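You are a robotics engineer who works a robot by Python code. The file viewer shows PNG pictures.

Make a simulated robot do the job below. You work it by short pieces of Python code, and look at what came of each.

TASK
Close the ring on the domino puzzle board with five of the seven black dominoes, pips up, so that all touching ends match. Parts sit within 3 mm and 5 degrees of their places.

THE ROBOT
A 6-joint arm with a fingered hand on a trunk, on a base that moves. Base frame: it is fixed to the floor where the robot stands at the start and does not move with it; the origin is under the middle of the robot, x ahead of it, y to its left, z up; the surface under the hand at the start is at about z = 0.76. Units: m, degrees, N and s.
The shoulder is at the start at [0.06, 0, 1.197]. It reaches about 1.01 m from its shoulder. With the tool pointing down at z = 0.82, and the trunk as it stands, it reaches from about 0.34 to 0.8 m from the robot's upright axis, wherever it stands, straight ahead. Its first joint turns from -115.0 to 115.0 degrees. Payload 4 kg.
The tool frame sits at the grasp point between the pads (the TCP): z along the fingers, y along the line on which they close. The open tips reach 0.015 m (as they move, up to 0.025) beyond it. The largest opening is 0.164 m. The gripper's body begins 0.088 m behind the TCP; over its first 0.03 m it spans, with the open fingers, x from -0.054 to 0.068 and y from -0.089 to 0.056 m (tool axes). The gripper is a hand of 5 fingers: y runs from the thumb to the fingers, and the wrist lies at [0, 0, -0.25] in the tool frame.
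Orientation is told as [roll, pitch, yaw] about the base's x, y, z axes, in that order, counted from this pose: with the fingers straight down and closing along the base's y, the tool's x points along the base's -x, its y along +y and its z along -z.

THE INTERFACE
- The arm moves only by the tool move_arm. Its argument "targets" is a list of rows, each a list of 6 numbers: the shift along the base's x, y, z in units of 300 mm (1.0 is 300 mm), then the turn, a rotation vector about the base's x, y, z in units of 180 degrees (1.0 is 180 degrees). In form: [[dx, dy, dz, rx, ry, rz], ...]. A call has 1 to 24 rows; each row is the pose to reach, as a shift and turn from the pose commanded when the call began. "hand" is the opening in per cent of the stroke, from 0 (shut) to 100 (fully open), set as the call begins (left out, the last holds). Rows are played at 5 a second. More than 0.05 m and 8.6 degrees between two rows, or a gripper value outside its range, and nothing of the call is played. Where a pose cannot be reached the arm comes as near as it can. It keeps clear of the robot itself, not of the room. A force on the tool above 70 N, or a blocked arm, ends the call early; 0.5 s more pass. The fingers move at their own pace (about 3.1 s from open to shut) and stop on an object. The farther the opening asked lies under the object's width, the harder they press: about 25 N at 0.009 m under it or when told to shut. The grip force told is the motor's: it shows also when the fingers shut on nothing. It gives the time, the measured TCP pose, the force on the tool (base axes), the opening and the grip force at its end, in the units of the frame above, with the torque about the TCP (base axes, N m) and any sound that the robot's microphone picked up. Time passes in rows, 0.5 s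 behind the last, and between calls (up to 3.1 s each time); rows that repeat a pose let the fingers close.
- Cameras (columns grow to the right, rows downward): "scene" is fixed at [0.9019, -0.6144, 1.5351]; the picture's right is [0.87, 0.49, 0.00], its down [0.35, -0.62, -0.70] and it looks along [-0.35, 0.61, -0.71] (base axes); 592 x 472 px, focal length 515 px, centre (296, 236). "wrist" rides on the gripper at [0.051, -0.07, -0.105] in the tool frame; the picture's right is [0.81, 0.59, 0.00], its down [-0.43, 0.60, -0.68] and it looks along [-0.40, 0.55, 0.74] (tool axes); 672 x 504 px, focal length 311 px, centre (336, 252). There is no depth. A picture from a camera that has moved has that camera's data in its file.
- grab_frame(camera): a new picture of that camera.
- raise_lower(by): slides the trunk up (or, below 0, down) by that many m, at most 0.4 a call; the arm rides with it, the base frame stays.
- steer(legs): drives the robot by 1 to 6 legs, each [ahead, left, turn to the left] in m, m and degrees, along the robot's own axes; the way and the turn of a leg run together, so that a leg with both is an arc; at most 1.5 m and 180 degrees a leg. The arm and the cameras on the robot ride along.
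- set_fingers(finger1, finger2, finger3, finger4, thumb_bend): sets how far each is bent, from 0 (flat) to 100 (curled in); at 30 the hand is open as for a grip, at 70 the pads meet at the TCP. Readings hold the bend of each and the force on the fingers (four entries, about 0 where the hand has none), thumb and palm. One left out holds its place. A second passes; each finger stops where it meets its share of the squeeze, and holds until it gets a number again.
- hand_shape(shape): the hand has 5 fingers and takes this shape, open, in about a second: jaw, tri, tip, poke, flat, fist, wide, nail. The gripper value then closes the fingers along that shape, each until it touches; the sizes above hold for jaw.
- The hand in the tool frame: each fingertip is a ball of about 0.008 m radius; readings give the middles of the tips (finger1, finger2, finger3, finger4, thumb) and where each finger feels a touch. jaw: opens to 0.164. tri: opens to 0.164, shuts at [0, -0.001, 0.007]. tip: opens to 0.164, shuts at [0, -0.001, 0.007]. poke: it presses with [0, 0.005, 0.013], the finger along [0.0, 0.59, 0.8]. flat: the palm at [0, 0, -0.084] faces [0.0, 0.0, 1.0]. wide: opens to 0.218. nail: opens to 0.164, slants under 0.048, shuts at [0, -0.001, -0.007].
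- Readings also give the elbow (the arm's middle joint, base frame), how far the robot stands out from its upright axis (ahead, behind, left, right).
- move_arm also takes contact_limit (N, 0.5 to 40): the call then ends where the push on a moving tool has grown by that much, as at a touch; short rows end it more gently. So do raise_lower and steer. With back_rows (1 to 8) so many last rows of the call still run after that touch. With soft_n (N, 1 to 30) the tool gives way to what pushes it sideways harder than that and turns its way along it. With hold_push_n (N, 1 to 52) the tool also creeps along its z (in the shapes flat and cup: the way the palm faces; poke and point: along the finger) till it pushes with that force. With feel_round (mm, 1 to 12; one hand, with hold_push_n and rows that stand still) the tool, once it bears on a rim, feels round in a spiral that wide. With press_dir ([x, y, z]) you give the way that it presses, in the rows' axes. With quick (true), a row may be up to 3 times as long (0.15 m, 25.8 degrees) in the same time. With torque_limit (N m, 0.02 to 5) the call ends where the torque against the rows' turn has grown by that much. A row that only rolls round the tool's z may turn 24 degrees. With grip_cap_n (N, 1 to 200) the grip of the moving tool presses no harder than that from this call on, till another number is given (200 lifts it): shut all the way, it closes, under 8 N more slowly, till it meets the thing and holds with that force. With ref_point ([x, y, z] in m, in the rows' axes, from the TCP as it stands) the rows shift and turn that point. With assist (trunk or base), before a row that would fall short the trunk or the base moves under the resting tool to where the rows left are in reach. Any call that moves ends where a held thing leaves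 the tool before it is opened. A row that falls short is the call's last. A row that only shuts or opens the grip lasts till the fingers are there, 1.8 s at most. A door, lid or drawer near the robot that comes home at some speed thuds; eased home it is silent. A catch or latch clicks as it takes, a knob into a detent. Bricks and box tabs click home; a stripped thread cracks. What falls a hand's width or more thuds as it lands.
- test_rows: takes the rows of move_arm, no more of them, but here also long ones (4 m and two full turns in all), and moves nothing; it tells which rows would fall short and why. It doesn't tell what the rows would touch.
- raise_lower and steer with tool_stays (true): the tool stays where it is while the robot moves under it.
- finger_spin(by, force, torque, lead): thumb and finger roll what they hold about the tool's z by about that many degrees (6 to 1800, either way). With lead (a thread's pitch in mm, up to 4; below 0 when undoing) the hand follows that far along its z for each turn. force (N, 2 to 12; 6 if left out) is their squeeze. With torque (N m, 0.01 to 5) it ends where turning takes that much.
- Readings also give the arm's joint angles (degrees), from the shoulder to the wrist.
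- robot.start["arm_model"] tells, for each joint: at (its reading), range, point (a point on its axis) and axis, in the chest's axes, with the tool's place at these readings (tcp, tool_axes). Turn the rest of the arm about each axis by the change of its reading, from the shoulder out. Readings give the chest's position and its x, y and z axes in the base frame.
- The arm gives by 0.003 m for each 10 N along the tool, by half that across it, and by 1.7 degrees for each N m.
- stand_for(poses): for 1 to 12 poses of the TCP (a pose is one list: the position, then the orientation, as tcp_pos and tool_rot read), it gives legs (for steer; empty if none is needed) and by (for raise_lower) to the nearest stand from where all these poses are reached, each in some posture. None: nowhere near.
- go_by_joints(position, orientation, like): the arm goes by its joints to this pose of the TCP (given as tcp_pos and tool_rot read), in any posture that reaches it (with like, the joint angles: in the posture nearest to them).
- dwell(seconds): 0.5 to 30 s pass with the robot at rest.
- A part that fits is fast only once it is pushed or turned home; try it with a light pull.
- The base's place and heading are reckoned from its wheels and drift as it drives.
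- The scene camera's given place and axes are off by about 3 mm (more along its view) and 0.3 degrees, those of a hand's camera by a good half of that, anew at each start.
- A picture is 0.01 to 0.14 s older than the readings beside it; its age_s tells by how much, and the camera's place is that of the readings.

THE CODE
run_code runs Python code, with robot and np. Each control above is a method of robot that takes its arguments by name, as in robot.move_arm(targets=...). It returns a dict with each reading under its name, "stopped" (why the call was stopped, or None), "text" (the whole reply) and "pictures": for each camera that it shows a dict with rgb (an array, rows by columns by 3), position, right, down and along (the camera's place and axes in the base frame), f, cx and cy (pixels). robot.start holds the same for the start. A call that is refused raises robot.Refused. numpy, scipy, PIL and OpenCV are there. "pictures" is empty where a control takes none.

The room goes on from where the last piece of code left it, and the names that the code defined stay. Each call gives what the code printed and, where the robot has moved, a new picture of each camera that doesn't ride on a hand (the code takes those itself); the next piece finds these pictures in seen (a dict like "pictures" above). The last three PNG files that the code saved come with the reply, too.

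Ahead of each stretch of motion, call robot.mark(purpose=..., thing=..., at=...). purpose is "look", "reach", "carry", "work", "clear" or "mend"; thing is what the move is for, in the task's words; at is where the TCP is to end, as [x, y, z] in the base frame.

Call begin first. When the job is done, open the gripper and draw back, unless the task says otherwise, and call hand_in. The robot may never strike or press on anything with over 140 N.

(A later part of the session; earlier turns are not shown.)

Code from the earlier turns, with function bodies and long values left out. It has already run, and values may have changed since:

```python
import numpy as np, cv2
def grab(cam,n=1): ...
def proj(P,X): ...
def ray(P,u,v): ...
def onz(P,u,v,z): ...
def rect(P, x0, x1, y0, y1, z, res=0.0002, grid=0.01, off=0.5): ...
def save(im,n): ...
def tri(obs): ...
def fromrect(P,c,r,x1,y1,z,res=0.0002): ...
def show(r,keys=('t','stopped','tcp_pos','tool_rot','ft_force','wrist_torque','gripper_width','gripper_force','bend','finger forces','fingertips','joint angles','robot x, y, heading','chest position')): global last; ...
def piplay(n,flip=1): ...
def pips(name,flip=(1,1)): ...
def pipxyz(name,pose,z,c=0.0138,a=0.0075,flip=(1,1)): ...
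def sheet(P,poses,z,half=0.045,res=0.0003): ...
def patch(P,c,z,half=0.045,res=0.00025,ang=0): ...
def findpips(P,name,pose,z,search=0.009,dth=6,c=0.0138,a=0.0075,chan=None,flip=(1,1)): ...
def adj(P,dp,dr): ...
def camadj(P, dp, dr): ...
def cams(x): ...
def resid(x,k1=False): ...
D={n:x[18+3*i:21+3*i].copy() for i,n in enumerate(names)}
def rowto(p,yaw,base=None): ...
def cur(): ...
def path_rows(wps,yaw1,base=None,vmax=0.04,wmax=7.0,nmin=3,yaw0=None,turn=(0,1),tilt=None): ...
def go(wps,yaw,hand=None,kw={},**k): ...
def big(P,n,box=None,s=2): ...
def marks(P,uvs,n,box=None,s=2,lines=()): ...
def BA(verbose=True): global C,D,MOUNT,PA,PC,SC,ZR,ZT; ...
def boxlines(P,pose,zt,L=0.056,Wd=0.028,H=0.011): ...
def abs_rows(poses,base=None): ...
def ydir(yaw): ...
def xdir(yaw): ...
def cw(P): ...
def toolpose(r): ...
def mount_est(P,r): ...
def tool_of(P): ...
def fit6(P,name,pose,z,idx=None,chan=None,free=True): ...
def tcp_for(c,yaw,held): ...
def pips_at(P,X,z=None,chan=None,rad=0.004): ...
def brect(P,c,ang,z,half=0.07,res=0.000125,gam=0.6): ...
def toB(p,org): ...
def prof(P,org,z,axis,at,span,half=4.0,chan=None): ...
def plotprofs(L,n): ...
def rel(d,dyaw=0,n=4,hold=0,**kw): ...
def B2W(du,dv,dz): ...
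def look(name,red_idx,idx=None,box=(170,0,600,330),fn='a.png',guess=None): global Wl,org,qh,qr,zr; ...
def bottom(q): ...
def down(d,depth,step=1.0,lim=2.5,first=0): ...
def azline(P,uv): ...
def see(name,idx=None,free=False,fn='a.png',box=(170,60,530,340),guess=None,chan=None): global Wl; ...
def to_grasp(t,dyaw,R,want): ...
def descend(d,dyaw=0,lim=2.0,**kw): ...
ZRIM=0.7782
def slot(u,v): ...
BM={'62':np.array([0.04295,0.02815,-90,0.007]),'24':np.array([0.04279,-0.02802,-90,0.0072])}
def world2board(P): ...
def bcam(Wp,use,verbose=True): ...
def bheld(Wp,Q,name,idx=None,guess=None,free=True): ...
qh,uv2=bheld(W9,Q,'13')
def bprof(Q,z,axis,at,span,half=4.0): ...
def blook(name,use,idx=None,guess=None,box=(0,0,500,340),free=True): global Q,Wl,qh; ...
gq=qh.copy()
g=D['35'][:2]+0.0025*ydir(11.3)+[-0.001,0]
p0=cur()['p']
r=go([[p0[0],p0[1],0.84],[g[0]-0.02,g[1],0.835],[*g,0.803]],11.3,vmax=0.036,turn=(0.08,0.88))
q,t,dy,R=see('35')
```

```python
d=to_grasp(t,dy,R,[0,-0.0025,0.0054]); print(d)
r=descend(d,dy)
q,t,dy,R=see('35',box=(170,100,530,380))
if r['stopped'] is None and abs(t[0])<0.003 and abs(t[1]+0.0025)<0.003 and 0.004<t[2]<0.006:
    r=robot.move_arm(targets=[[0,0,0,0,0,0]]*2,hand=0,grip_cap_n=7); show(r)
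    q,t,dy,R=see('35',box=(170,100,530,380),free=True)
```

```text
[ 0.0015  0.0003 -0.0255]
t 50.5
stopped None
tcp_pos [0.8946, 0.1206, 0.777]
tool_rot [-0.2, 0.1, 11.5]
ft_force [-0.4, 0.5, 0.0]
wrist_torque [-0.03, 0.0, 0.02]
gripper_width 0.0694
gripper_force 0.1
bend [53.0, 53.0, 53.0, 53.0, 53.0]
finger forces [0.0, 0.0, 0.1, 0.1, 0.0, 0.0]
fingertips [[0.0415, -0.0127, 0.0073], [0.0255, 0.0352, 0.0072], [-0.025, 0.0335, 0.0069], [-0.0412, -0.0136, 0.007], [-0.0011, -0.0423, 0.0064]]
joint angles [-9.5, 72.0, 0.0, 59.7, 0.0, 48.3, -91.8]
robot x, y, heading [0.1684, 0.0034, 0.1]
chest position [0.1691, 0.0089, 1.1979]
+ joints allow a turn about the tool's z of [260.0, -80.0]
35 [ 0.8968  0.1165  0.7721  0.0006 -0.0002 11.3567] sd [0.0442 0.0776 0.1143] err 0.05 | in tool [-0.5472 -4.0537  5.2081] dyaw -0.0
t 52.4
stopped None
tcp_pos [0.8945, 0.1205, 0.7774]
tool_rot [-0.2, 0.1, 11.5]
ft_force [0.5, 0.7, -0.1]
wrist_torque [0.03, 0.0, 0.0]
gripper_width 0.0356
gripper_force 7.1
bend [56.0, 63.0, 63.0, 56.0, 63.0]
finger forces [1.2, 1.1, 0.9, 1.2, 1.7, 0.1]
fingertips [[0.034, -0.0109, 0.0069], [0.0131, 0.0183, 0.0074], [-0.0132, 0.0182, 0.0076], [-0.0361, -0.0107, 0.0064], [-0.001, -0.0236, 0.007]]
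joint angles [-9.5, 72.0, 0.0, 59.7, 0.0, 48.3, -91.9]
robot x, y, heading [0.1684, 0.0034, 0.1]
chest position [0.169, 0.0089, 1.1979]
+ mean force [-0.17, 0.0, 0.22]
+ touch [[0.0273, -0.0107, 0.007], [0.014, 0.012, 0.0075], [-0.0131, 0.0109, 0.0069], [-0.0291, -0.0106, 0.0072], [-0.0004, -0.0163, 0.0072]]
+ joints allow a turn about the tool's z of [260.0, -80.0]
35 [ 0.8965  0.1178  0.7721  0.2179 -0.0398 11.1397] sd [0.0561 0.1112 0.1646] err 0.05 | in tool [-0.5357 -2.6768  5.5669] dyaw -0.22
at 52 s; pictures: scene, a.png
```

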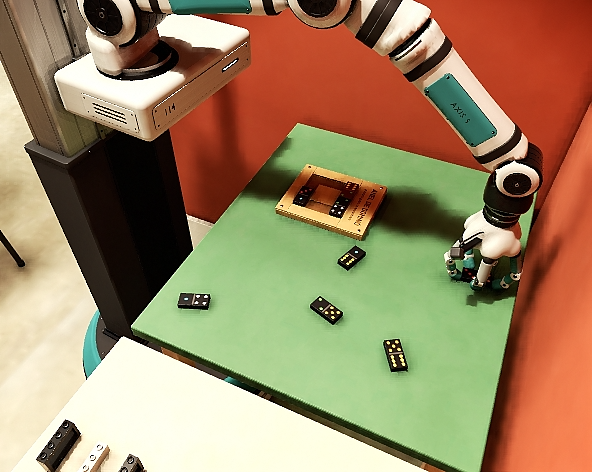

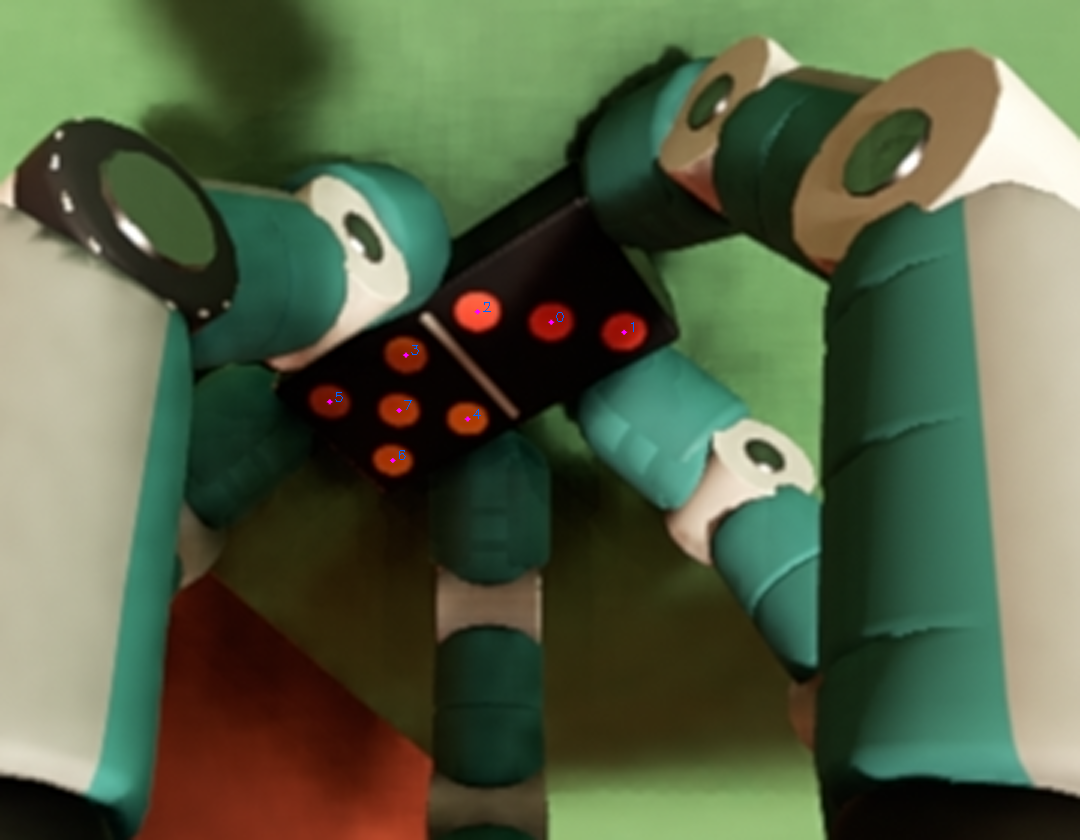

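```python
HELD=t.copy(); HYAW=dy
yaw=94.7-HYAW; g=tcp_for(slot(-42.65,28.2),yaw,HELD); zt=ZRIM-0.001+0.011+HELD[2]
robot.mark(purpose='carry',thing='black domino 3-5',at=[*map(float,g),float(zt)])
p0=cur()['p']
r=go([[p0[0]-0.003,p0[1],0.835],[*g,0.845],[*g,zt+0.022]],yaw,vmax=0.036,turn=(0.18,0.92))
W10=grab('wrist',6); big(W10,'a.png')
```

```text
rows 19
t 56.6
stopped None
tcp_pos [0.4914, 0.2, 0.8146]
tool_rot [0.4, -0.1, 95.2]
ft_force [0.4, 0.5, -0.8]
wrist_torque [-0.02, 0.0, -0.01]
gripper_width 0.0347
gripper_force 7.5
bend [57.0, 64.0, 64.0, 56.0, 63.0]
finger forces [6.5, 4.8, 5.0, 6.6, 8.2, 0.1]
fingertips [[0.0327, -0.0107, 0.0055], [0.0121, 0.017, 0.0061], [-0.0122, 0.0175, 0.0059], [-0.0339, -0.0114, 0.0057], [0.0006, -0.0229, 0.0072]]
joint angles [-35.6, 35.5, 0.0, 137.1, 2.0, 7.6, -151.5]
robot x, y, heading [0.1684, 0.0034, 0.1]
chest position [0.168, 0.0092, 1.1966]
+ touch [[0.027, -0.0106, 0.0061], [0.0118, 0.011, 0.006], [-0.0125, 0.0112, 0.0057], [-0.0286, -0.0104, 0.0065], [0.0001, -0.0165, 0.0063]]
+ joints allow a turn about the tool's z of [320.0, -20.0]
at 57 s; pictures: scene, a.png
```

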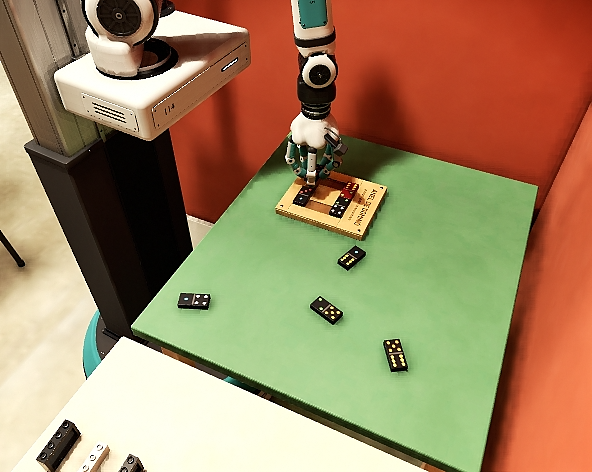

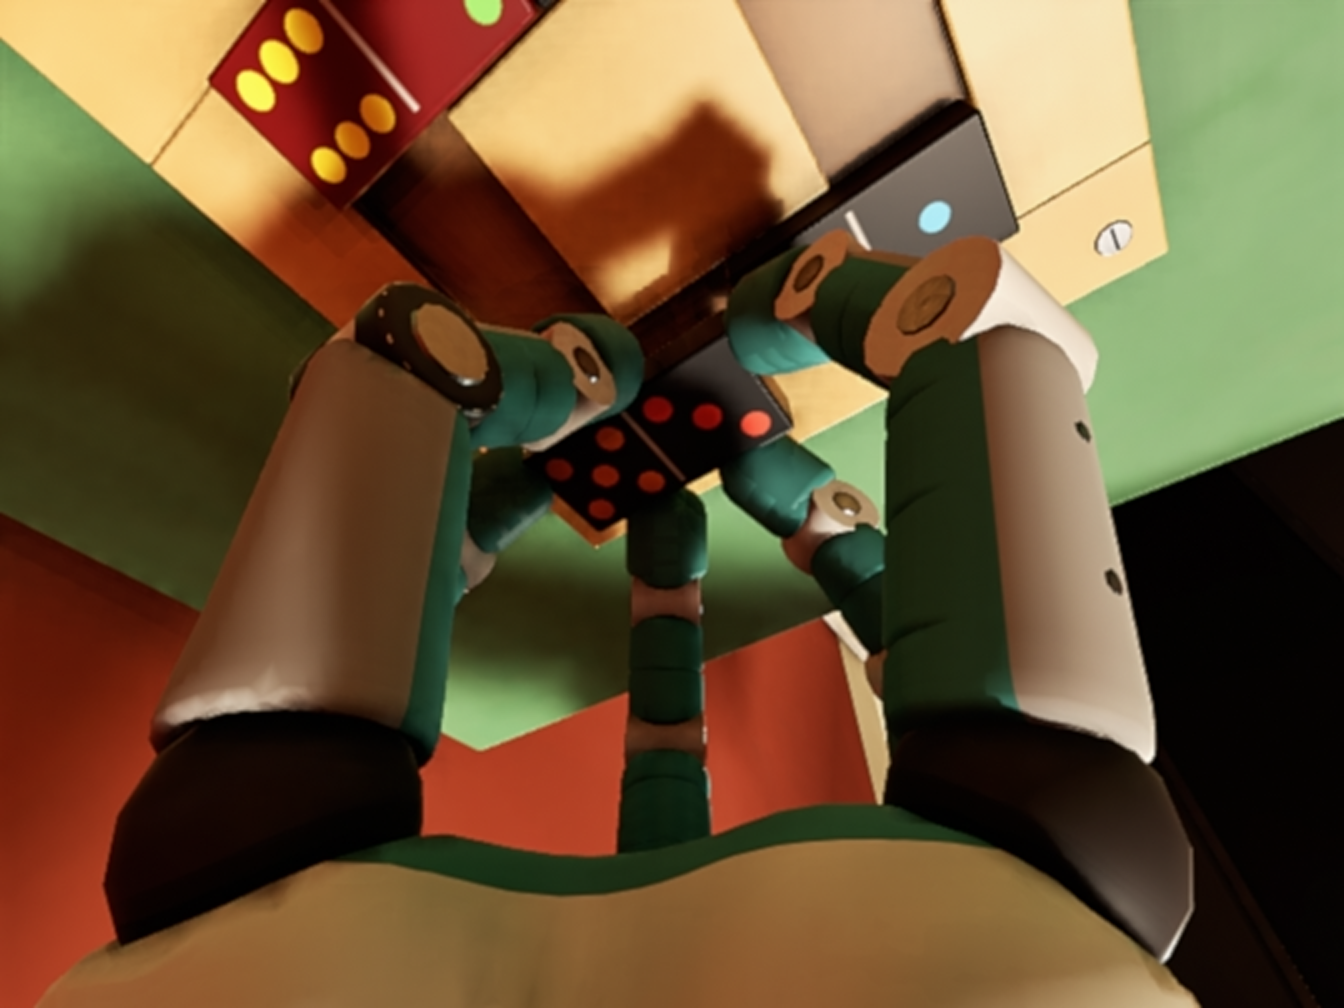

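```python
r=robot.set_fingers(finger1=0,finger4=50); show(r)
W11=grab('wrist',6); big(W11,'b.png')
Q,uv=bcam(W11,{'62':[0,1,2,3,4,5],'13':[0]})
qh,uv2=bheld(W11,Q,'35')
```

```text
t 57.8
stopped None
tcp_pos [0.4918, 0.1996, 0.815]
tool_rot [0.3, -0.1, 95.1]
ft_force [1.0, 0.7, -1.0]
wrist_torque [-0.01, -0.01, -0.01]
gripper_width 0.0321
gripper_force 7.2
bend [49.0, 64.0, 64.0, 52.0, 63.0]
finger forces [0.1, 3.7, 3.9, 0.0, 7.6, 0.0]
fingertips [[0.0471, -0.0148, 0.0088], [0.0121, 0.017, 0.0061], [-0.0129, 0.0174, 0.007], [-0.0415, -0.0131, 0.007], [0.0006, -0.0229, 0.0072]]
joint angles [-35.5, 35.4, 0.0, 137.1, 2.1, 7.6, -151.7]
robot x, y, heading [0.1684, 0.0034, 0.1]
chest position [0.1679, 0.0092, 1.1966]
+ mean force [-0.01, -0.1, -0.2]
+ touch [None, [0.0121, 0.0105, 0.0056], [-0.0132, 0.0108, 0.0063], None, [-0.0003, -0.0167, 0.0066]]
cam shift mm [-8.1587  5.1483  0.5081] rot deg [-0.9541 -0.0012 -6.9141] res [3.89 3.75 4.64 3.34 2.96 1.4  0.07]
35 top [-42.44  38.22  31.67] rpy [ 0.75  1.24 83.25] | bottom [-42.61  38.    20.67] sd [0.09 0.08 0.16] err 0.025
at 58 s; pictures: scene, b.png
```

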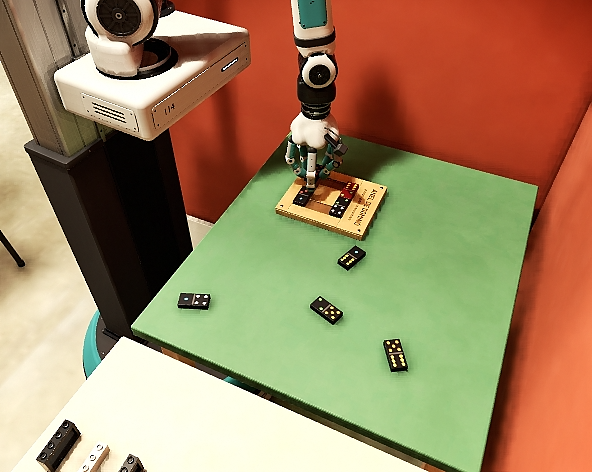

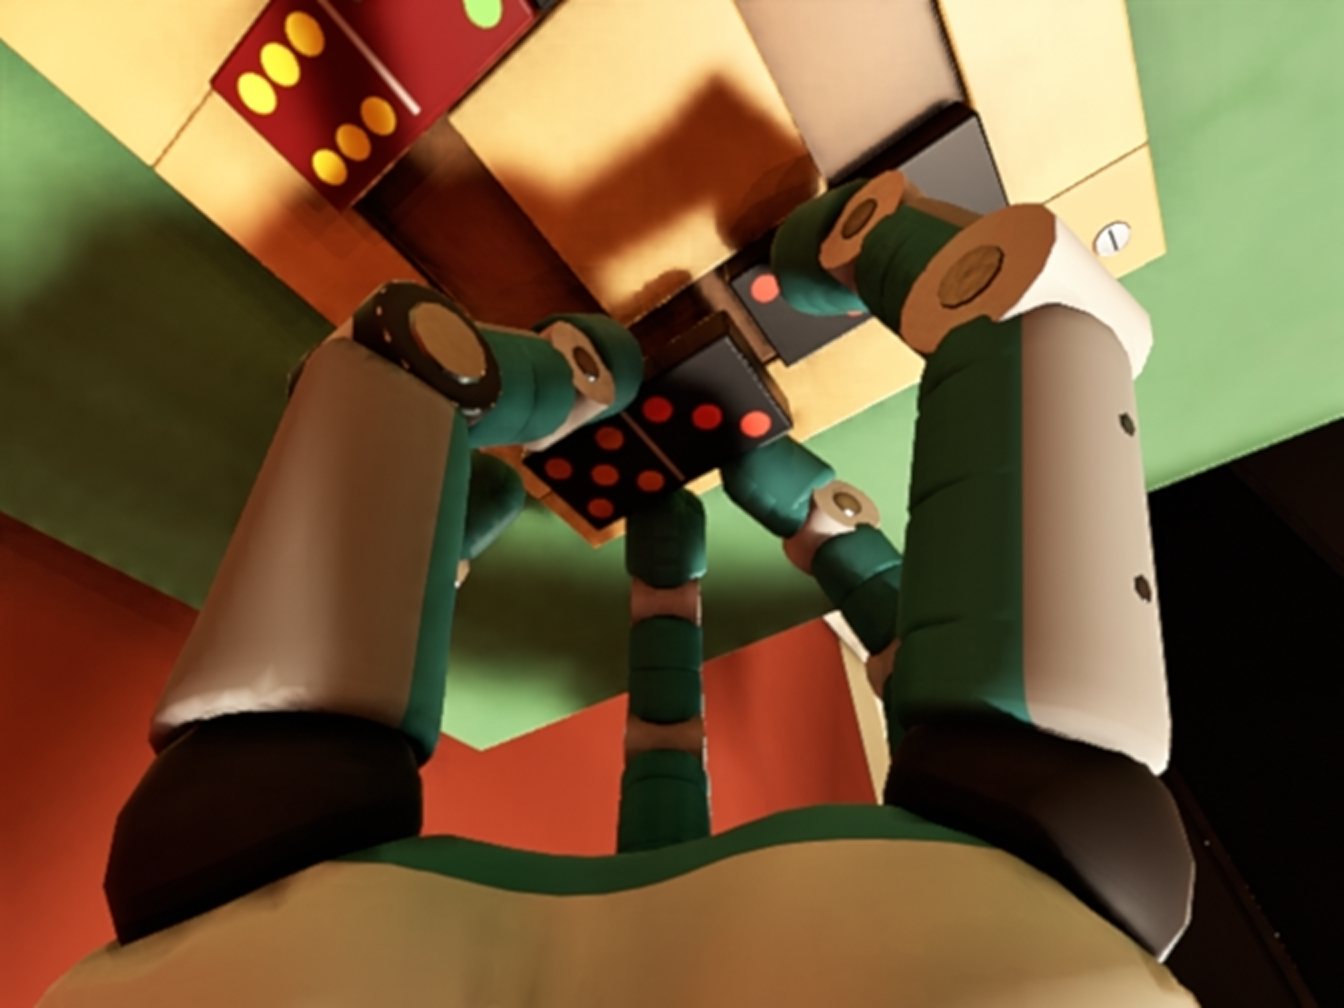

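```python
W11=grab('wrist',3); big(W11,'b.png')
print(robot.test_rows(targets=[[0,0,0,0,0,0]])['text'])
```

```text
every row is in reach
fingertips at the last pose, as now bent (base frame): [[0.51, 0.153, 0.806], [0.475, 0.186, 0.809], [0.473, 0.21, 0.809], [0.501, 0.242, 0.808], [0.513, 0.201, 0.808]]
at 58 s; pictures: scene, b.png
```

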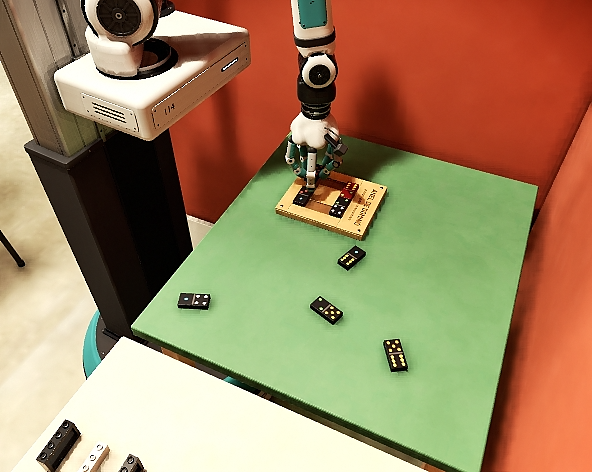

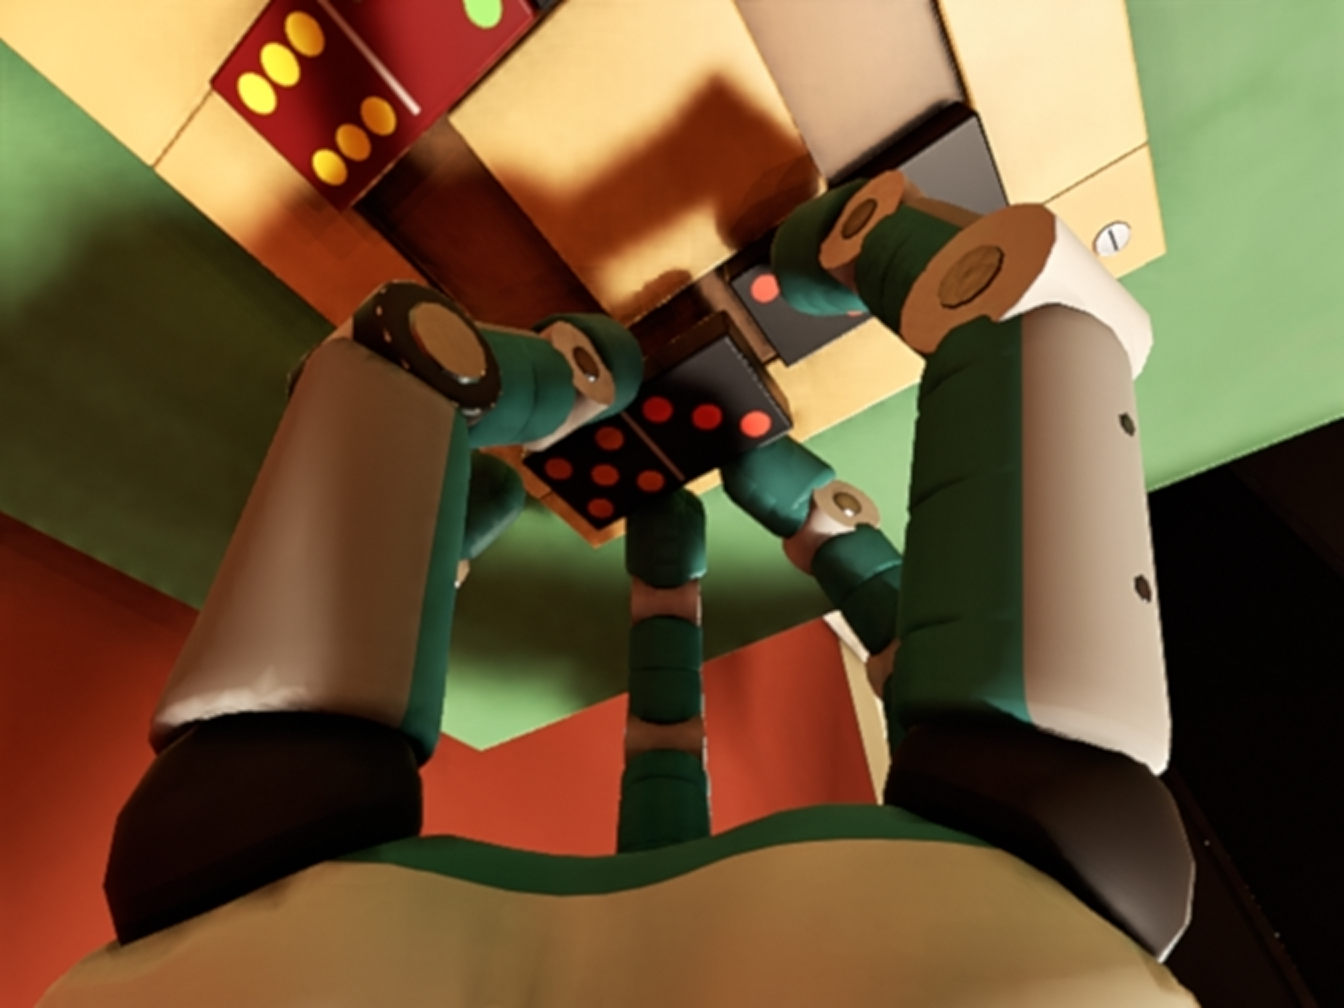

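```python
r=robot.set_fingers(finger1=0); show(r)
W11=grab('wrist',6); big(W11,'b.png')
```

```text
t 58.9
stopped None
tcp_pos [0.4917, 0.1996, 0.815]
tool_rot [0.3, -0.1, 95.1]
ft_force [-0.4, -0.5, -1.1]
wrist_torque [0.01, -0.02, -0.03]
gripper_width 0.047
gripper_force 7.7
bend [42.0, 64.0, 64.0, 51.0, 63.0]
finger forces [0.0, 3.7, 4.0, 0.1, 7.6, 0.1]
fingertips [[0.0617, -0.0197, 0.0087], [0.0121, 0.017, 0.0061], [-0.0129, 0.0174, 0.007], [-0.0453, -0.0139, 0.0076], [-0.0001, -0.0218, 0.0057]]
joint angles [-35.5, 35.5, 0.0, 137.1, 2.1, 7.6, -151.7]
robot x, y, heading [0.1684, 0.0034, 0.1]
chest position [0.1679, 0.0092, 1.1966]
+ mean force [0.09, 0.15, -0.41]
+ touch [None, [0.0121, 0.0112, 0.006], [-0.0121, 0.0111, 0.0063], None, [-0.0004, -0.0168, 0.006]]
at 59 s; pictures: scene, b.png
```

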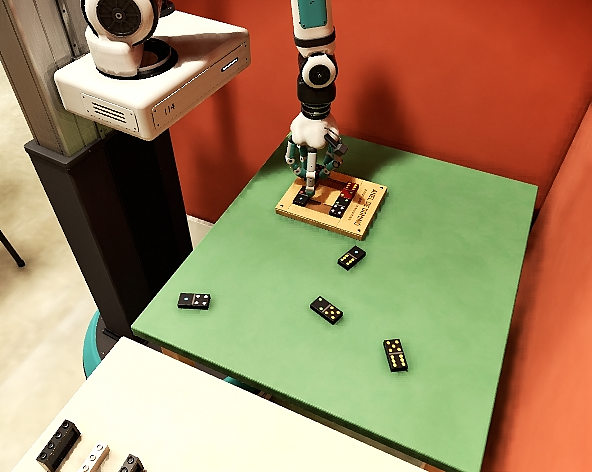

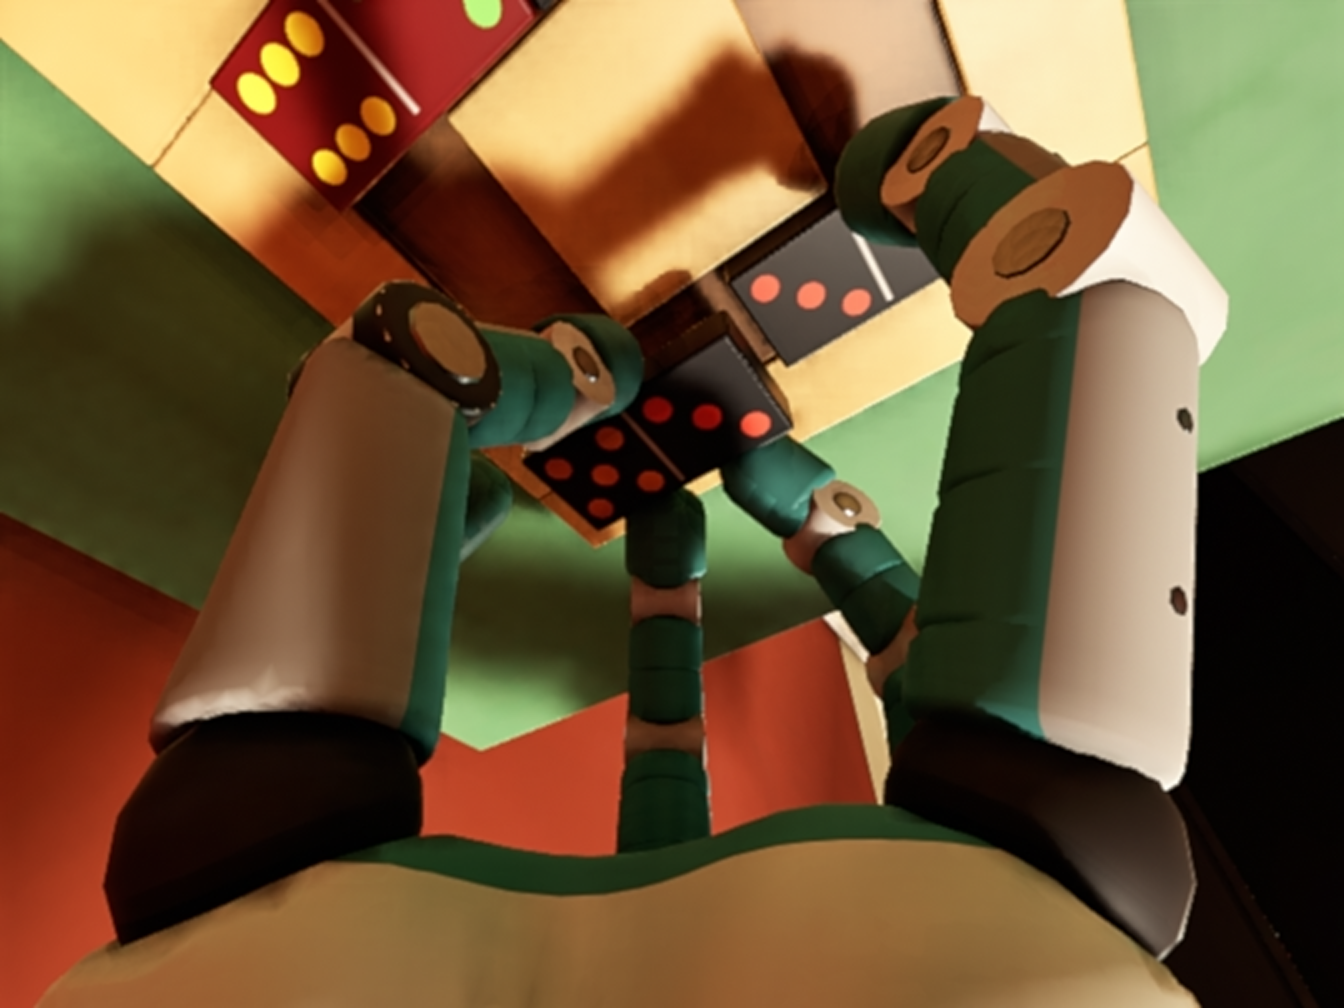

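```python
HELD=np.array([-0.0005,-0.0027,0.0047])
blook('35',{'62':[0,1,2,3,4,5],'13':[1,2,3]})
Q10,uv=bcam(W10,{'62':[0,1,2,3,4,5],'13':[0]})
save(brect(Q,[0,0],0,-0.001,half=0.075,res=0.00014),'b.png')
```

```text
cam shift mm [-0.0647  0.1394 -0.7741] rot deg [-0.0549  0.061  -0.2083] res [0.21 0.1  0.14 0.08 0.1  0.05 0.05 0.01 0.07]
35 top [-41.51  27.52  31.64] rpy [ 0.65  0.36 89.92] | bottom [-41.63  27.45  20.64] sd [0.1  0.08 0.16] err 0.032
cam shift mm [-0.607  -0.0725 -0.1729] rot deg [-0.0325 -0.0057 -0.2093] res [0.24 0.06 0.13 0.03 0.11 0.02 0.03]
at 59 s; pictures: a.png, b.png
```

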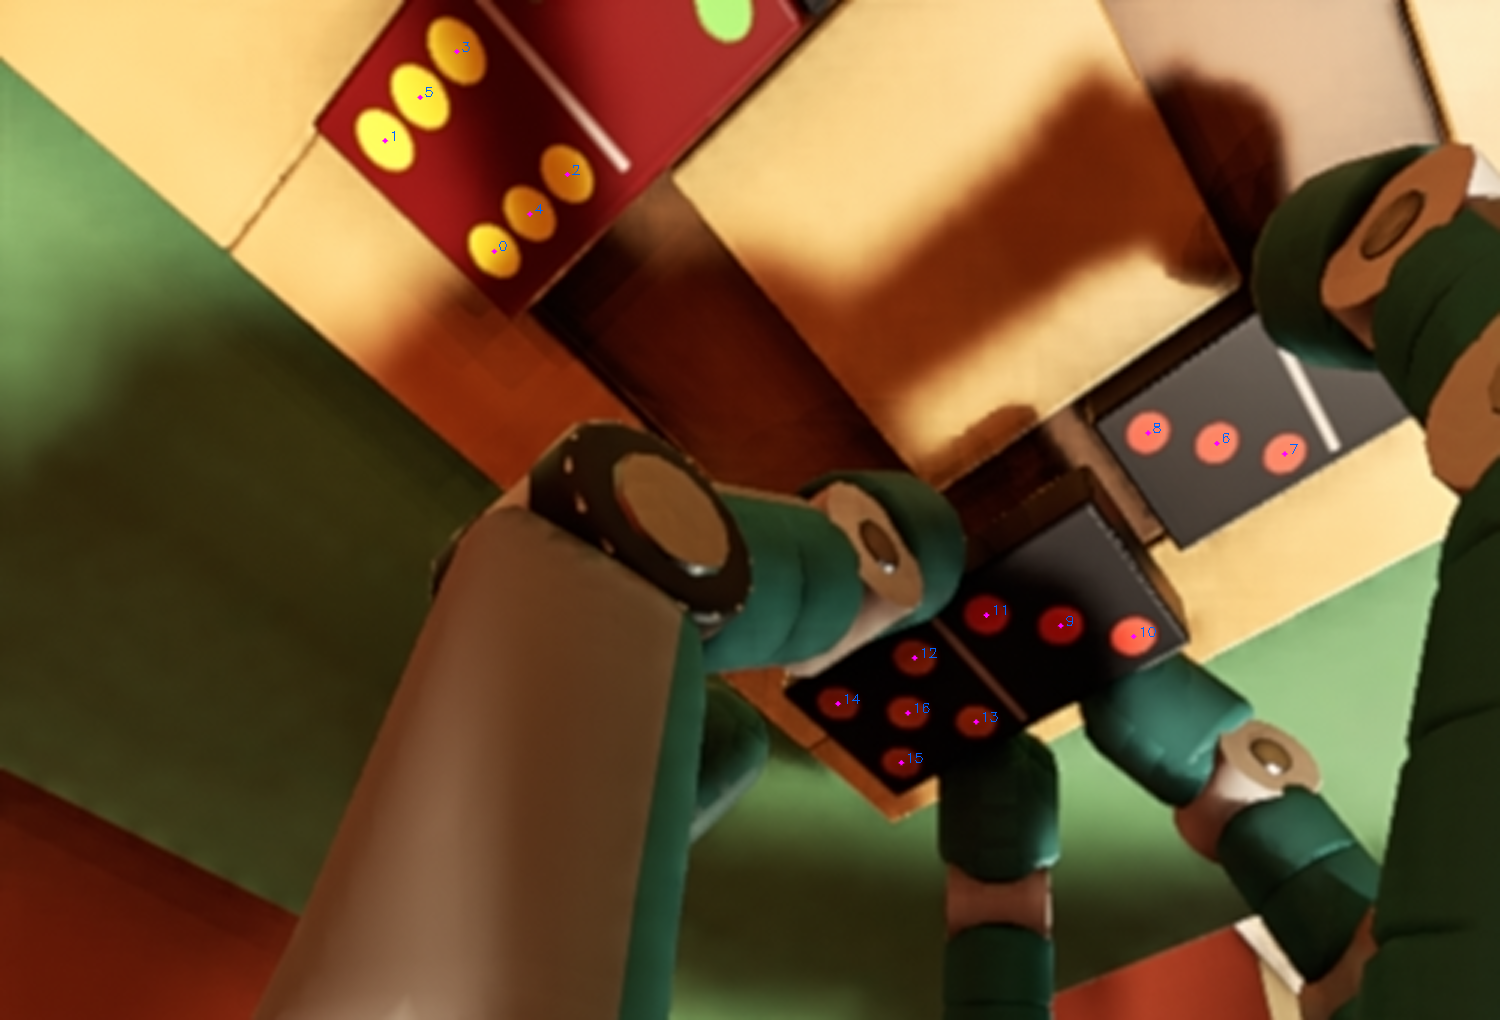

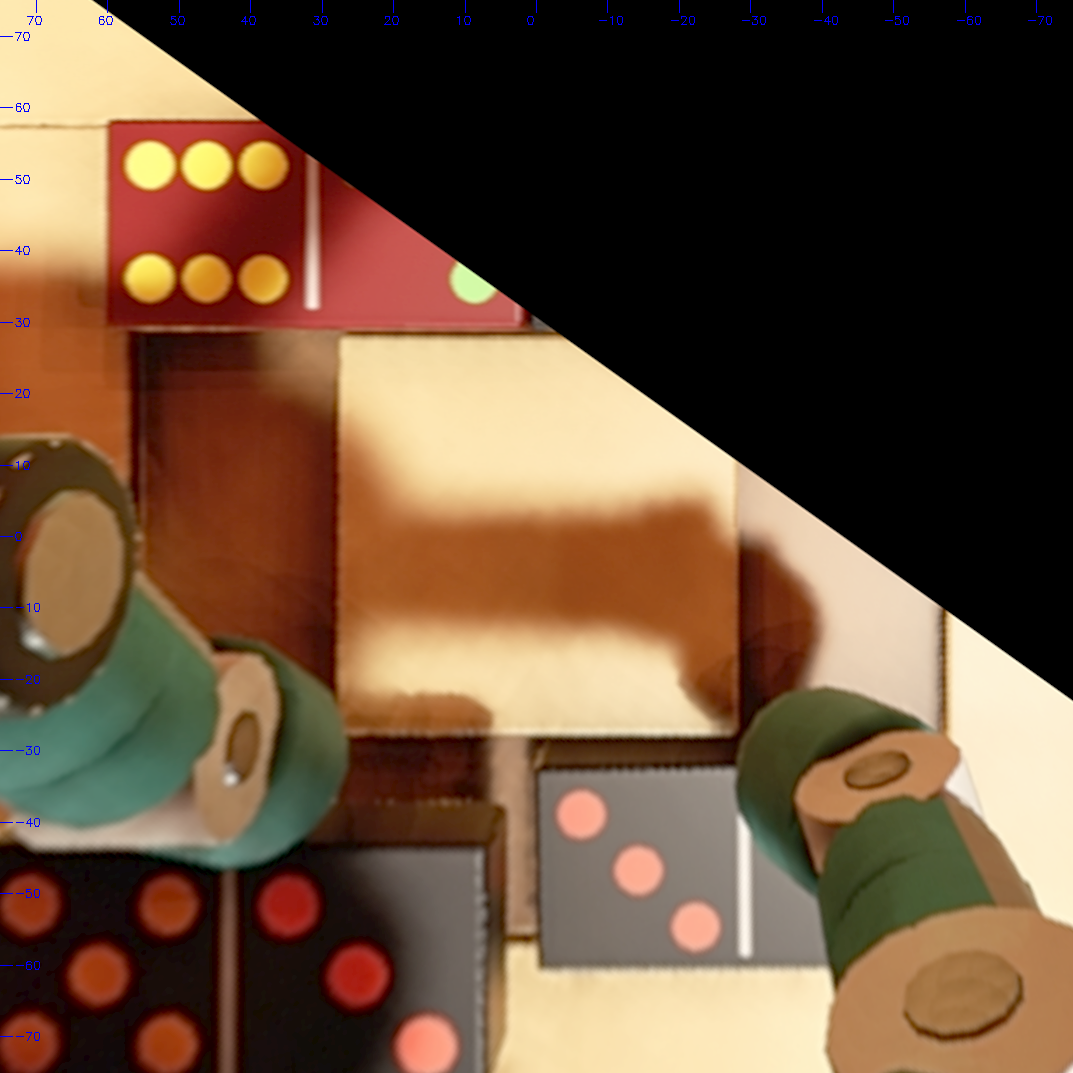

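```python
rel(B2W(-1.0,0.65,-7),n=3,grip_cap_n=9)
r=robot.set_fingers(finger1=0); show(r)
blook('35',{'62':[0,1,2,3,4,5],'13':[1,2,3]},box=(60,0,660,340))
```

```text
t 59.7
stopped None
tcp_pos [0.49, 0.1995, 0.8092]
tool_rot [0.3, -0.1, 95.1]
ft_force [-0.9, 0.0, -0.3]
wrist_torque [0.02, 0.01, 0.01]
gripper_width 0.059
gripper_force 7.7
bend [36.0, 64.0, 64.0, 51.0, 63.0]
finger forces [0.0, 3.8, 3.9, 0.0, 7.7, 0.1]
fingertips [[0.0746, -0.0239, 0.0072], [0.0121, 0.017, 0.0061], [-0.0129, 0.0174, 0.007], [-0.0453, -0.0139, 0.0076], [-0.0001, -0.0218, 0.0057]]
joint angles [-35.6, 36.6, 0.0, 136.8, 2.4, 6.7, -151.8]
robot x, y, heading [0.1684, 0.0034, 0.1]
chest position [0.168, 0.0092, 1.1966]
+ touch [None, [0.0124, 0.0106, 0.0064], [-0.0128, 0.0112, 0.007], None, [0.0002, -0.0174, 0.0068]]
+ joints allow a turn about the tool's z of [330.0, -20.0]
t 60.8
stopped None
tcp_pos [0.4898, 0.1995, 0.8092]
tool_rot [0.3, -0.1, 95.1]
ft_force [0.3, 0.7, 0.3]
wrist_torque [-0.01, 0.04, -0.01]
gripper_width 0.0764
gripper_force 8.0
bend [26.0, 64.0, 64.0, 51.0, 63.0]
finger forces [0.0, 3.8, 3.9, 0.0, 7.8, 0.0]
fingertips [[0.0909, -0.0295, 0.0021], [0.0121, 0.017, 0.0061], [-0.0129, 0.0174, 0.007], [-0.0453, -0.0139, 0.0076], [-0.0001, -0.0218, 0.0057]]
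joint angles [-35.7, 36.6, 0.0, 136.8, 2.4, 6.7, -151.8]
robot x, y, heading [0.1684, 0.0034, 0.1]
chest position [0.1679, 0.0092, 1.1966]
+ mean force [-0.04, 0.25, -0.46]
+ touch [None, [0.0121, 0.0116, 0.0059], [-0.0129, 0.0114, 0.0069], None, [0.0001, -0.0173, 0.0057]]
cam shift mm [-0.7183 -0.3203  0.0693] rot deg [-0.0477  0.0215 -0.2065] res [0.18 0.08 0.1  0.09 0.16 0.06 0.05 0.06 0.12]
35 top [-42.87  28.03  25.44] rpy [ 0.52  0.4  89.94] | bottom [-42.98  27.95  14.44] sd [0.1  0.08 0.16] err 0.039
at 61 s; pictures: scene, a.png
```

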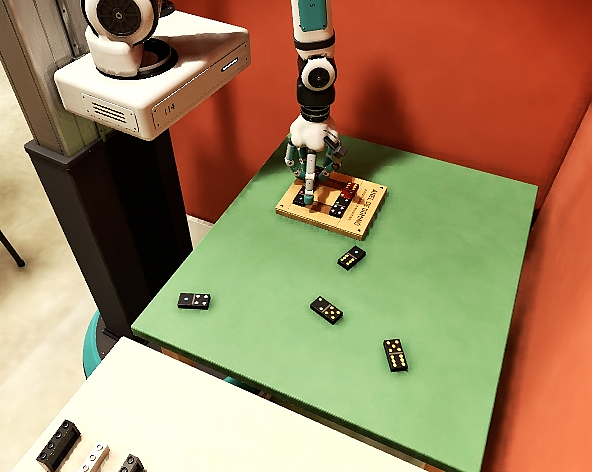

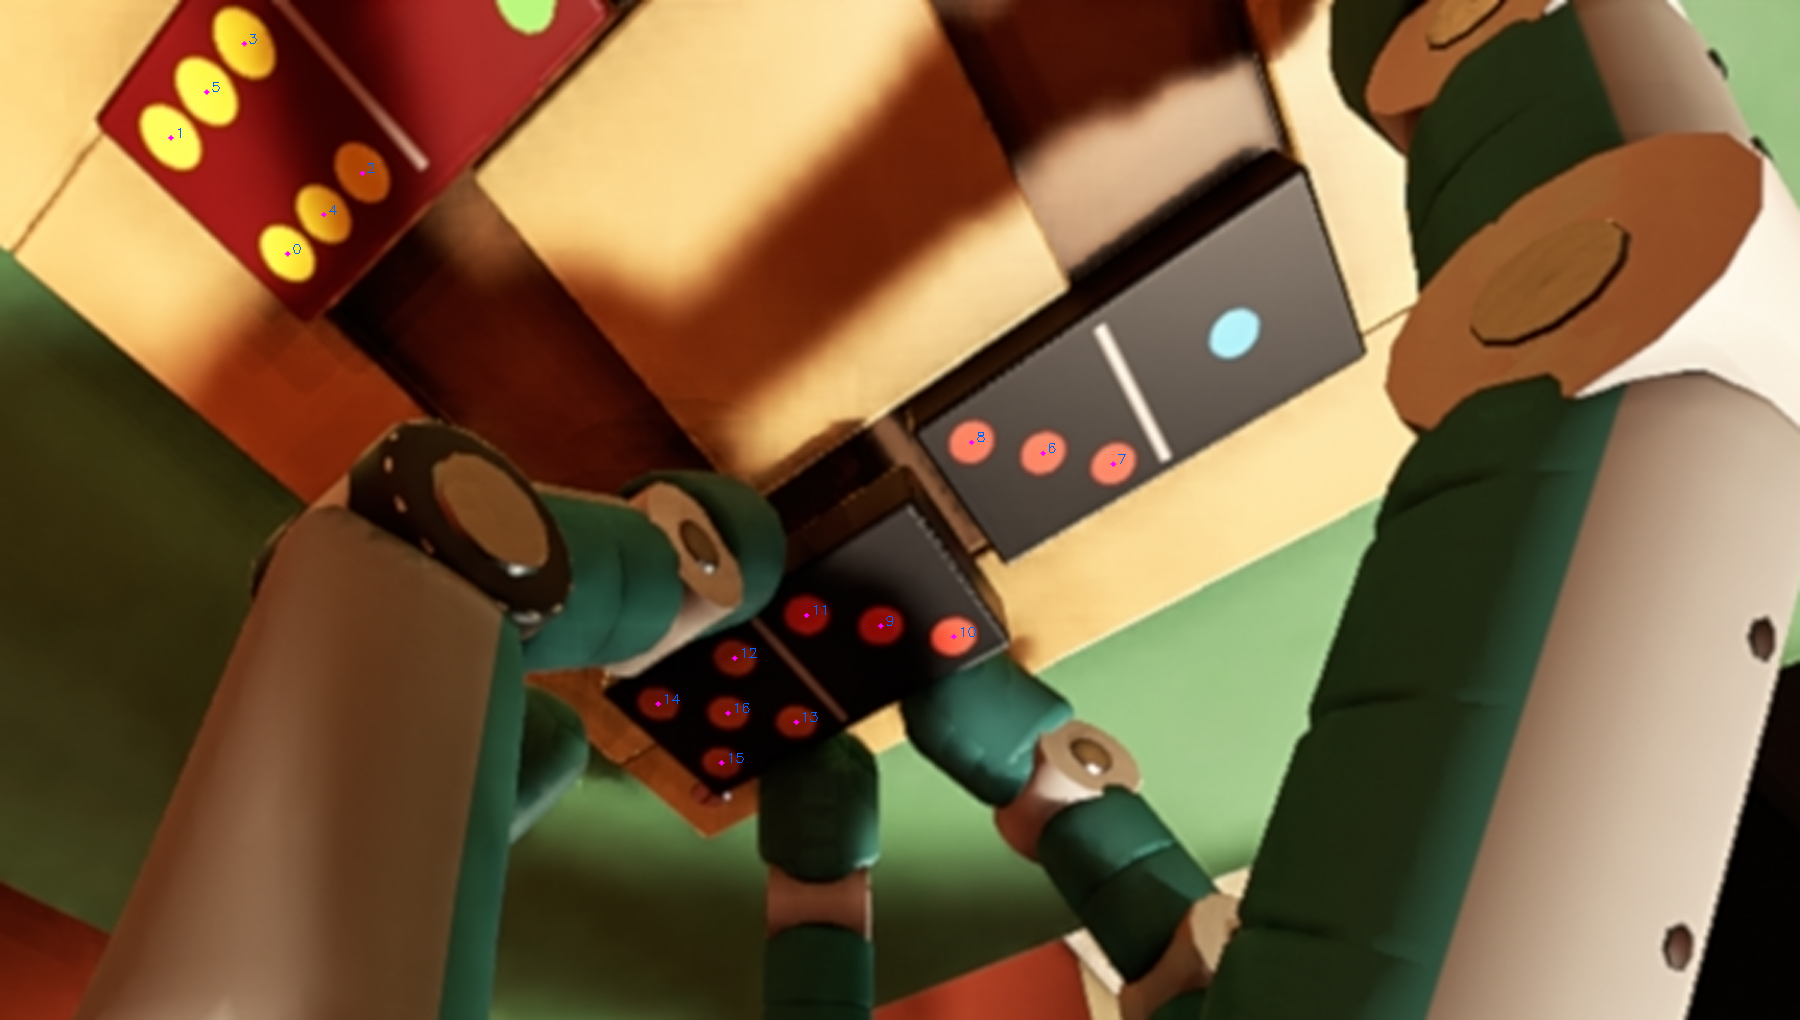

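```python
rel(B2W(0.3,0.1,-12.5),n=4,contact_limit=2.5)
blook('35',{'62':[0,1,2,3,4,5],'13':[0,1,2,3]},box=(60,0,660,340))
```

```text
t 61.9
stopped None
tcp_pos [0.4905, 0.2004, 0.7966]
tool_rot [0.3, -0.1, 95.1]
ft_force [0.3, -0.8, 0.0]
wrist_torque [0.01, 0.0, -0.03]
gripper_width 0.0788
gripper_force 7.5
bend [24.0, 64.0, 64.0, 51.0, 63.0]
finger forces [0.0, 3.8, 3.9, 0.0, 7.8, 0.1]
fingertips [[0.0939, -0.0307, 0.0], [0.0121, 0.017, 0.0061], [-0.0129, 0.0174, 0.007], [-0.0453, -0.0139, 0.0076], [-0.0001, -0.0218, 0.0057]]
joint angles [-35.8, 38.9, 0.0, 136.0, 3.0, 5.2, -152.3]
robot x, y, heading [0.1684, 0.0034, 0.1]
chest position [0.168, 0.0093, 1.1966]
+ touch [None, [0.0127, 0.0114, 0.0057], [-0.013, 0.011, 0.0064], None, [0.0004, -0.0165, 0.0057]]
+ joints allow a turn about the tool's z of [330.0, -20.0]
cam shift mm [-1.1207  0.0198 -0.5413] rot deg [-0.0494  0.0422 -0.2184] res [0.1  0.09 0.21 0.08 0.13 0.05 0.13 0.1  0.03 0.16]
35 top [-43.53  28.17  13.26] rpy [ 0.52  0.42 89.93] | bottom [-43.63  28.09   2.26] sd [0.1  0.08 0.16] err 0.037
at 62 s; pictures: scene, a.png
```

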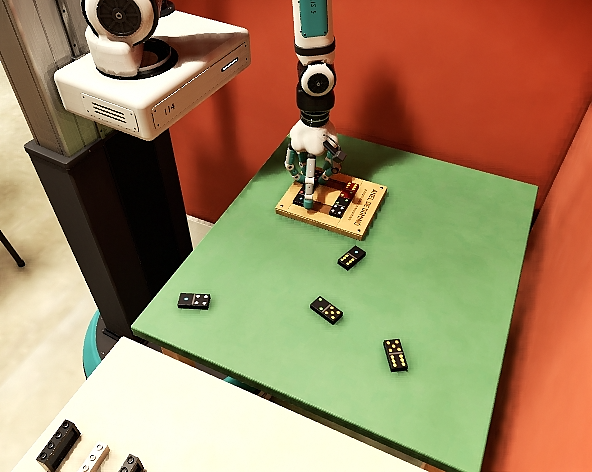

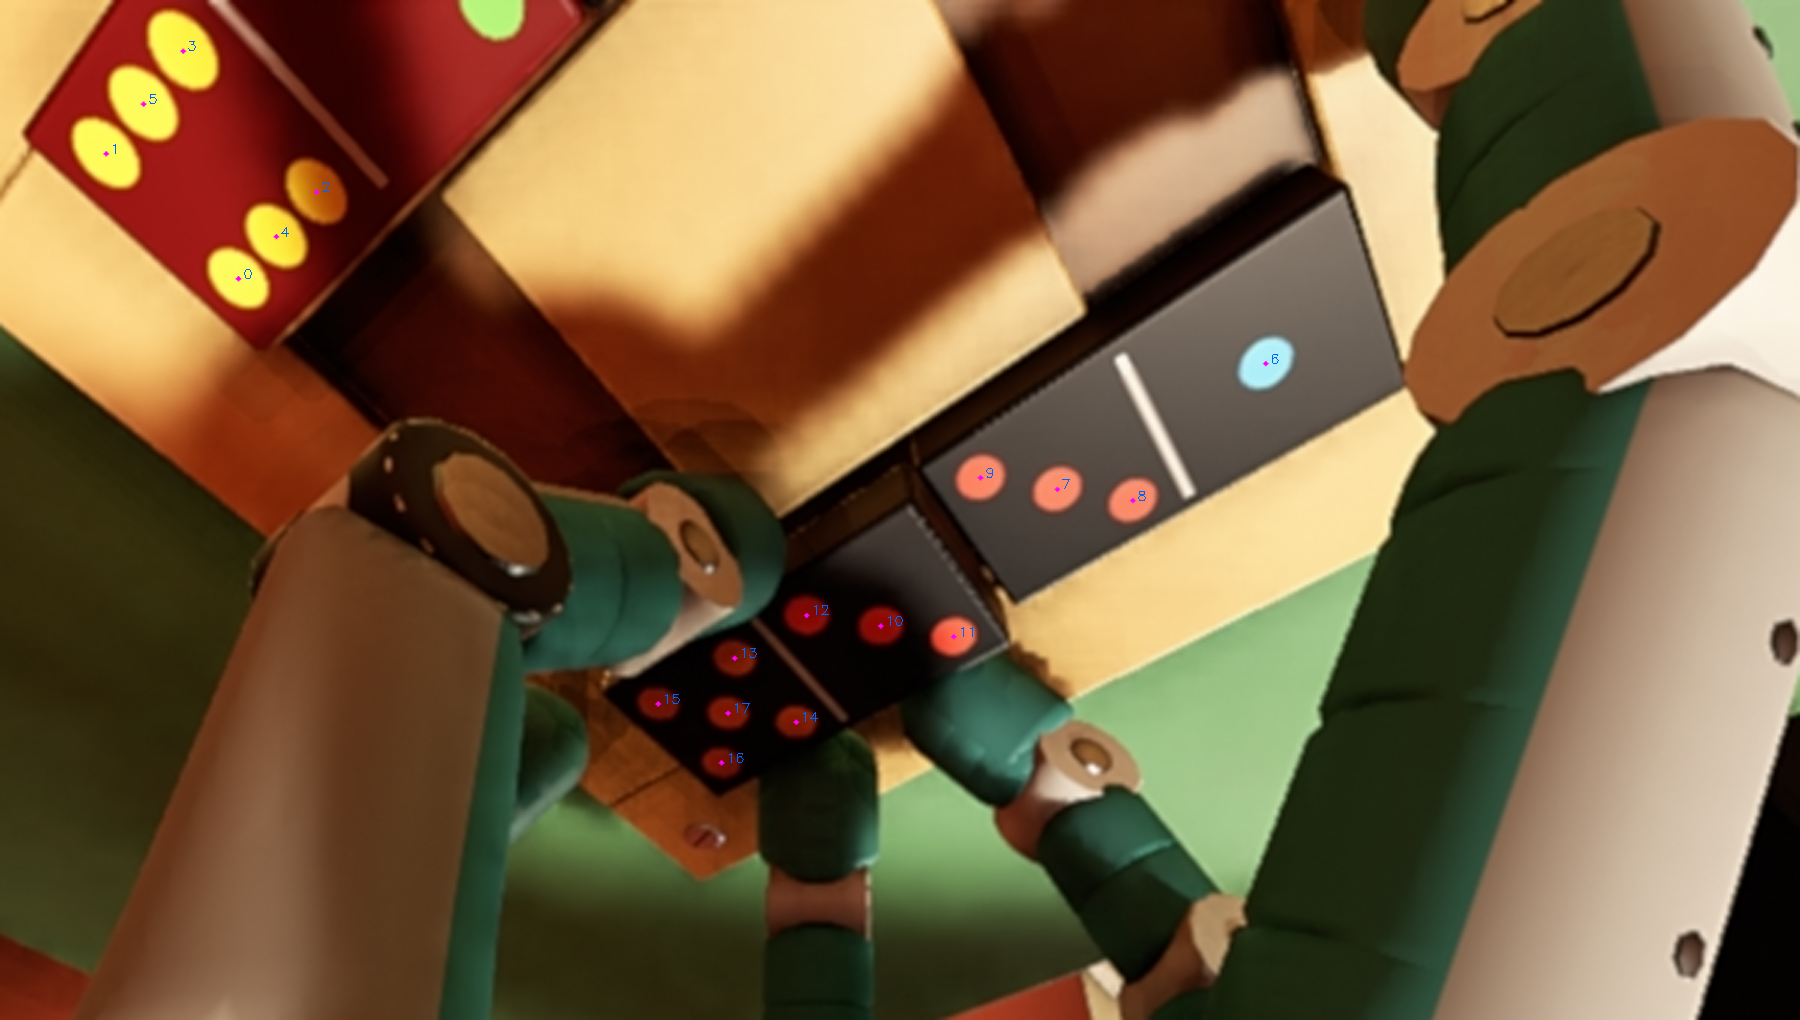

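```python
down((0.8,0.0),7)
blook('35',{'62':[0,2,4,5],'13':[0,1,2,3]},box=(60,0,660,340))
```

```text
t 63.2
stopped stopped in row 4: the force on the tool changed by as much as was asked; the commanded pose now lies on the row's line, as far along as the tool got
tcp_pos [0.4908, 0.1992, 0.7933]
tool_rot [0.3, -0.1, 95.1]
ft_force [0.2, -1.0, 0.3]
wrist_torque [-0.01, 0.01, 0.04]
gripper_width 0.0886
gripper_force 8.5
bend [16.0, 64.0, 64.0, 50.0, 63.0]
finger forces [0.1, 3.8, 4.1, 0.5, 8.0, 0.0]
fingertips [[0.1015, -0.0341, -0.0037], [0.0121, 0.017, 0.0061], [-0.0129, 0.0174, 0.007], [-0.0471, -0.0153, 0.006], [-0.0001, -0.0218, 0.0057]]
joint angles [-35.7, 39.5, 0.0, 135.8, 3.4, 4.8, -152.8]
robot x, y, heading [0.1684, 0.0034, 0.1]
chest position [0.1679, 0.0092, 1.1966]
+ touch [None, [0.0135, 0.0103, 0.0056], [-0.0135, 0.0114, 0.0075], [-0.0458, -0.0193, 0.0163], [0.0004, -0.0161, 0.0072]]
+ joints allow a turn about the tool's z of [330.0, -20.0]
+ stopped in row 4 the force on the tool changed by as much as was asked; the commanded pose now lies on the row's line, as far along as the tool got
cam shift mm [ 0.3492  0.5111 -0.3445] rot deg [-0.1006  0.0674 -0.1366] res [0.1  0.07 0.06 0.18 0.13 0.06 0.04 0.09]
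35 top [-43.    27.92  10.5 ] rpy [ 0.57  0.38 89.96] | bottom [-43.11  27.85  -0.5 ] sd [0.1  0.08 0.16] err 0.039
at 63 s; pictures: scene, a.png
```

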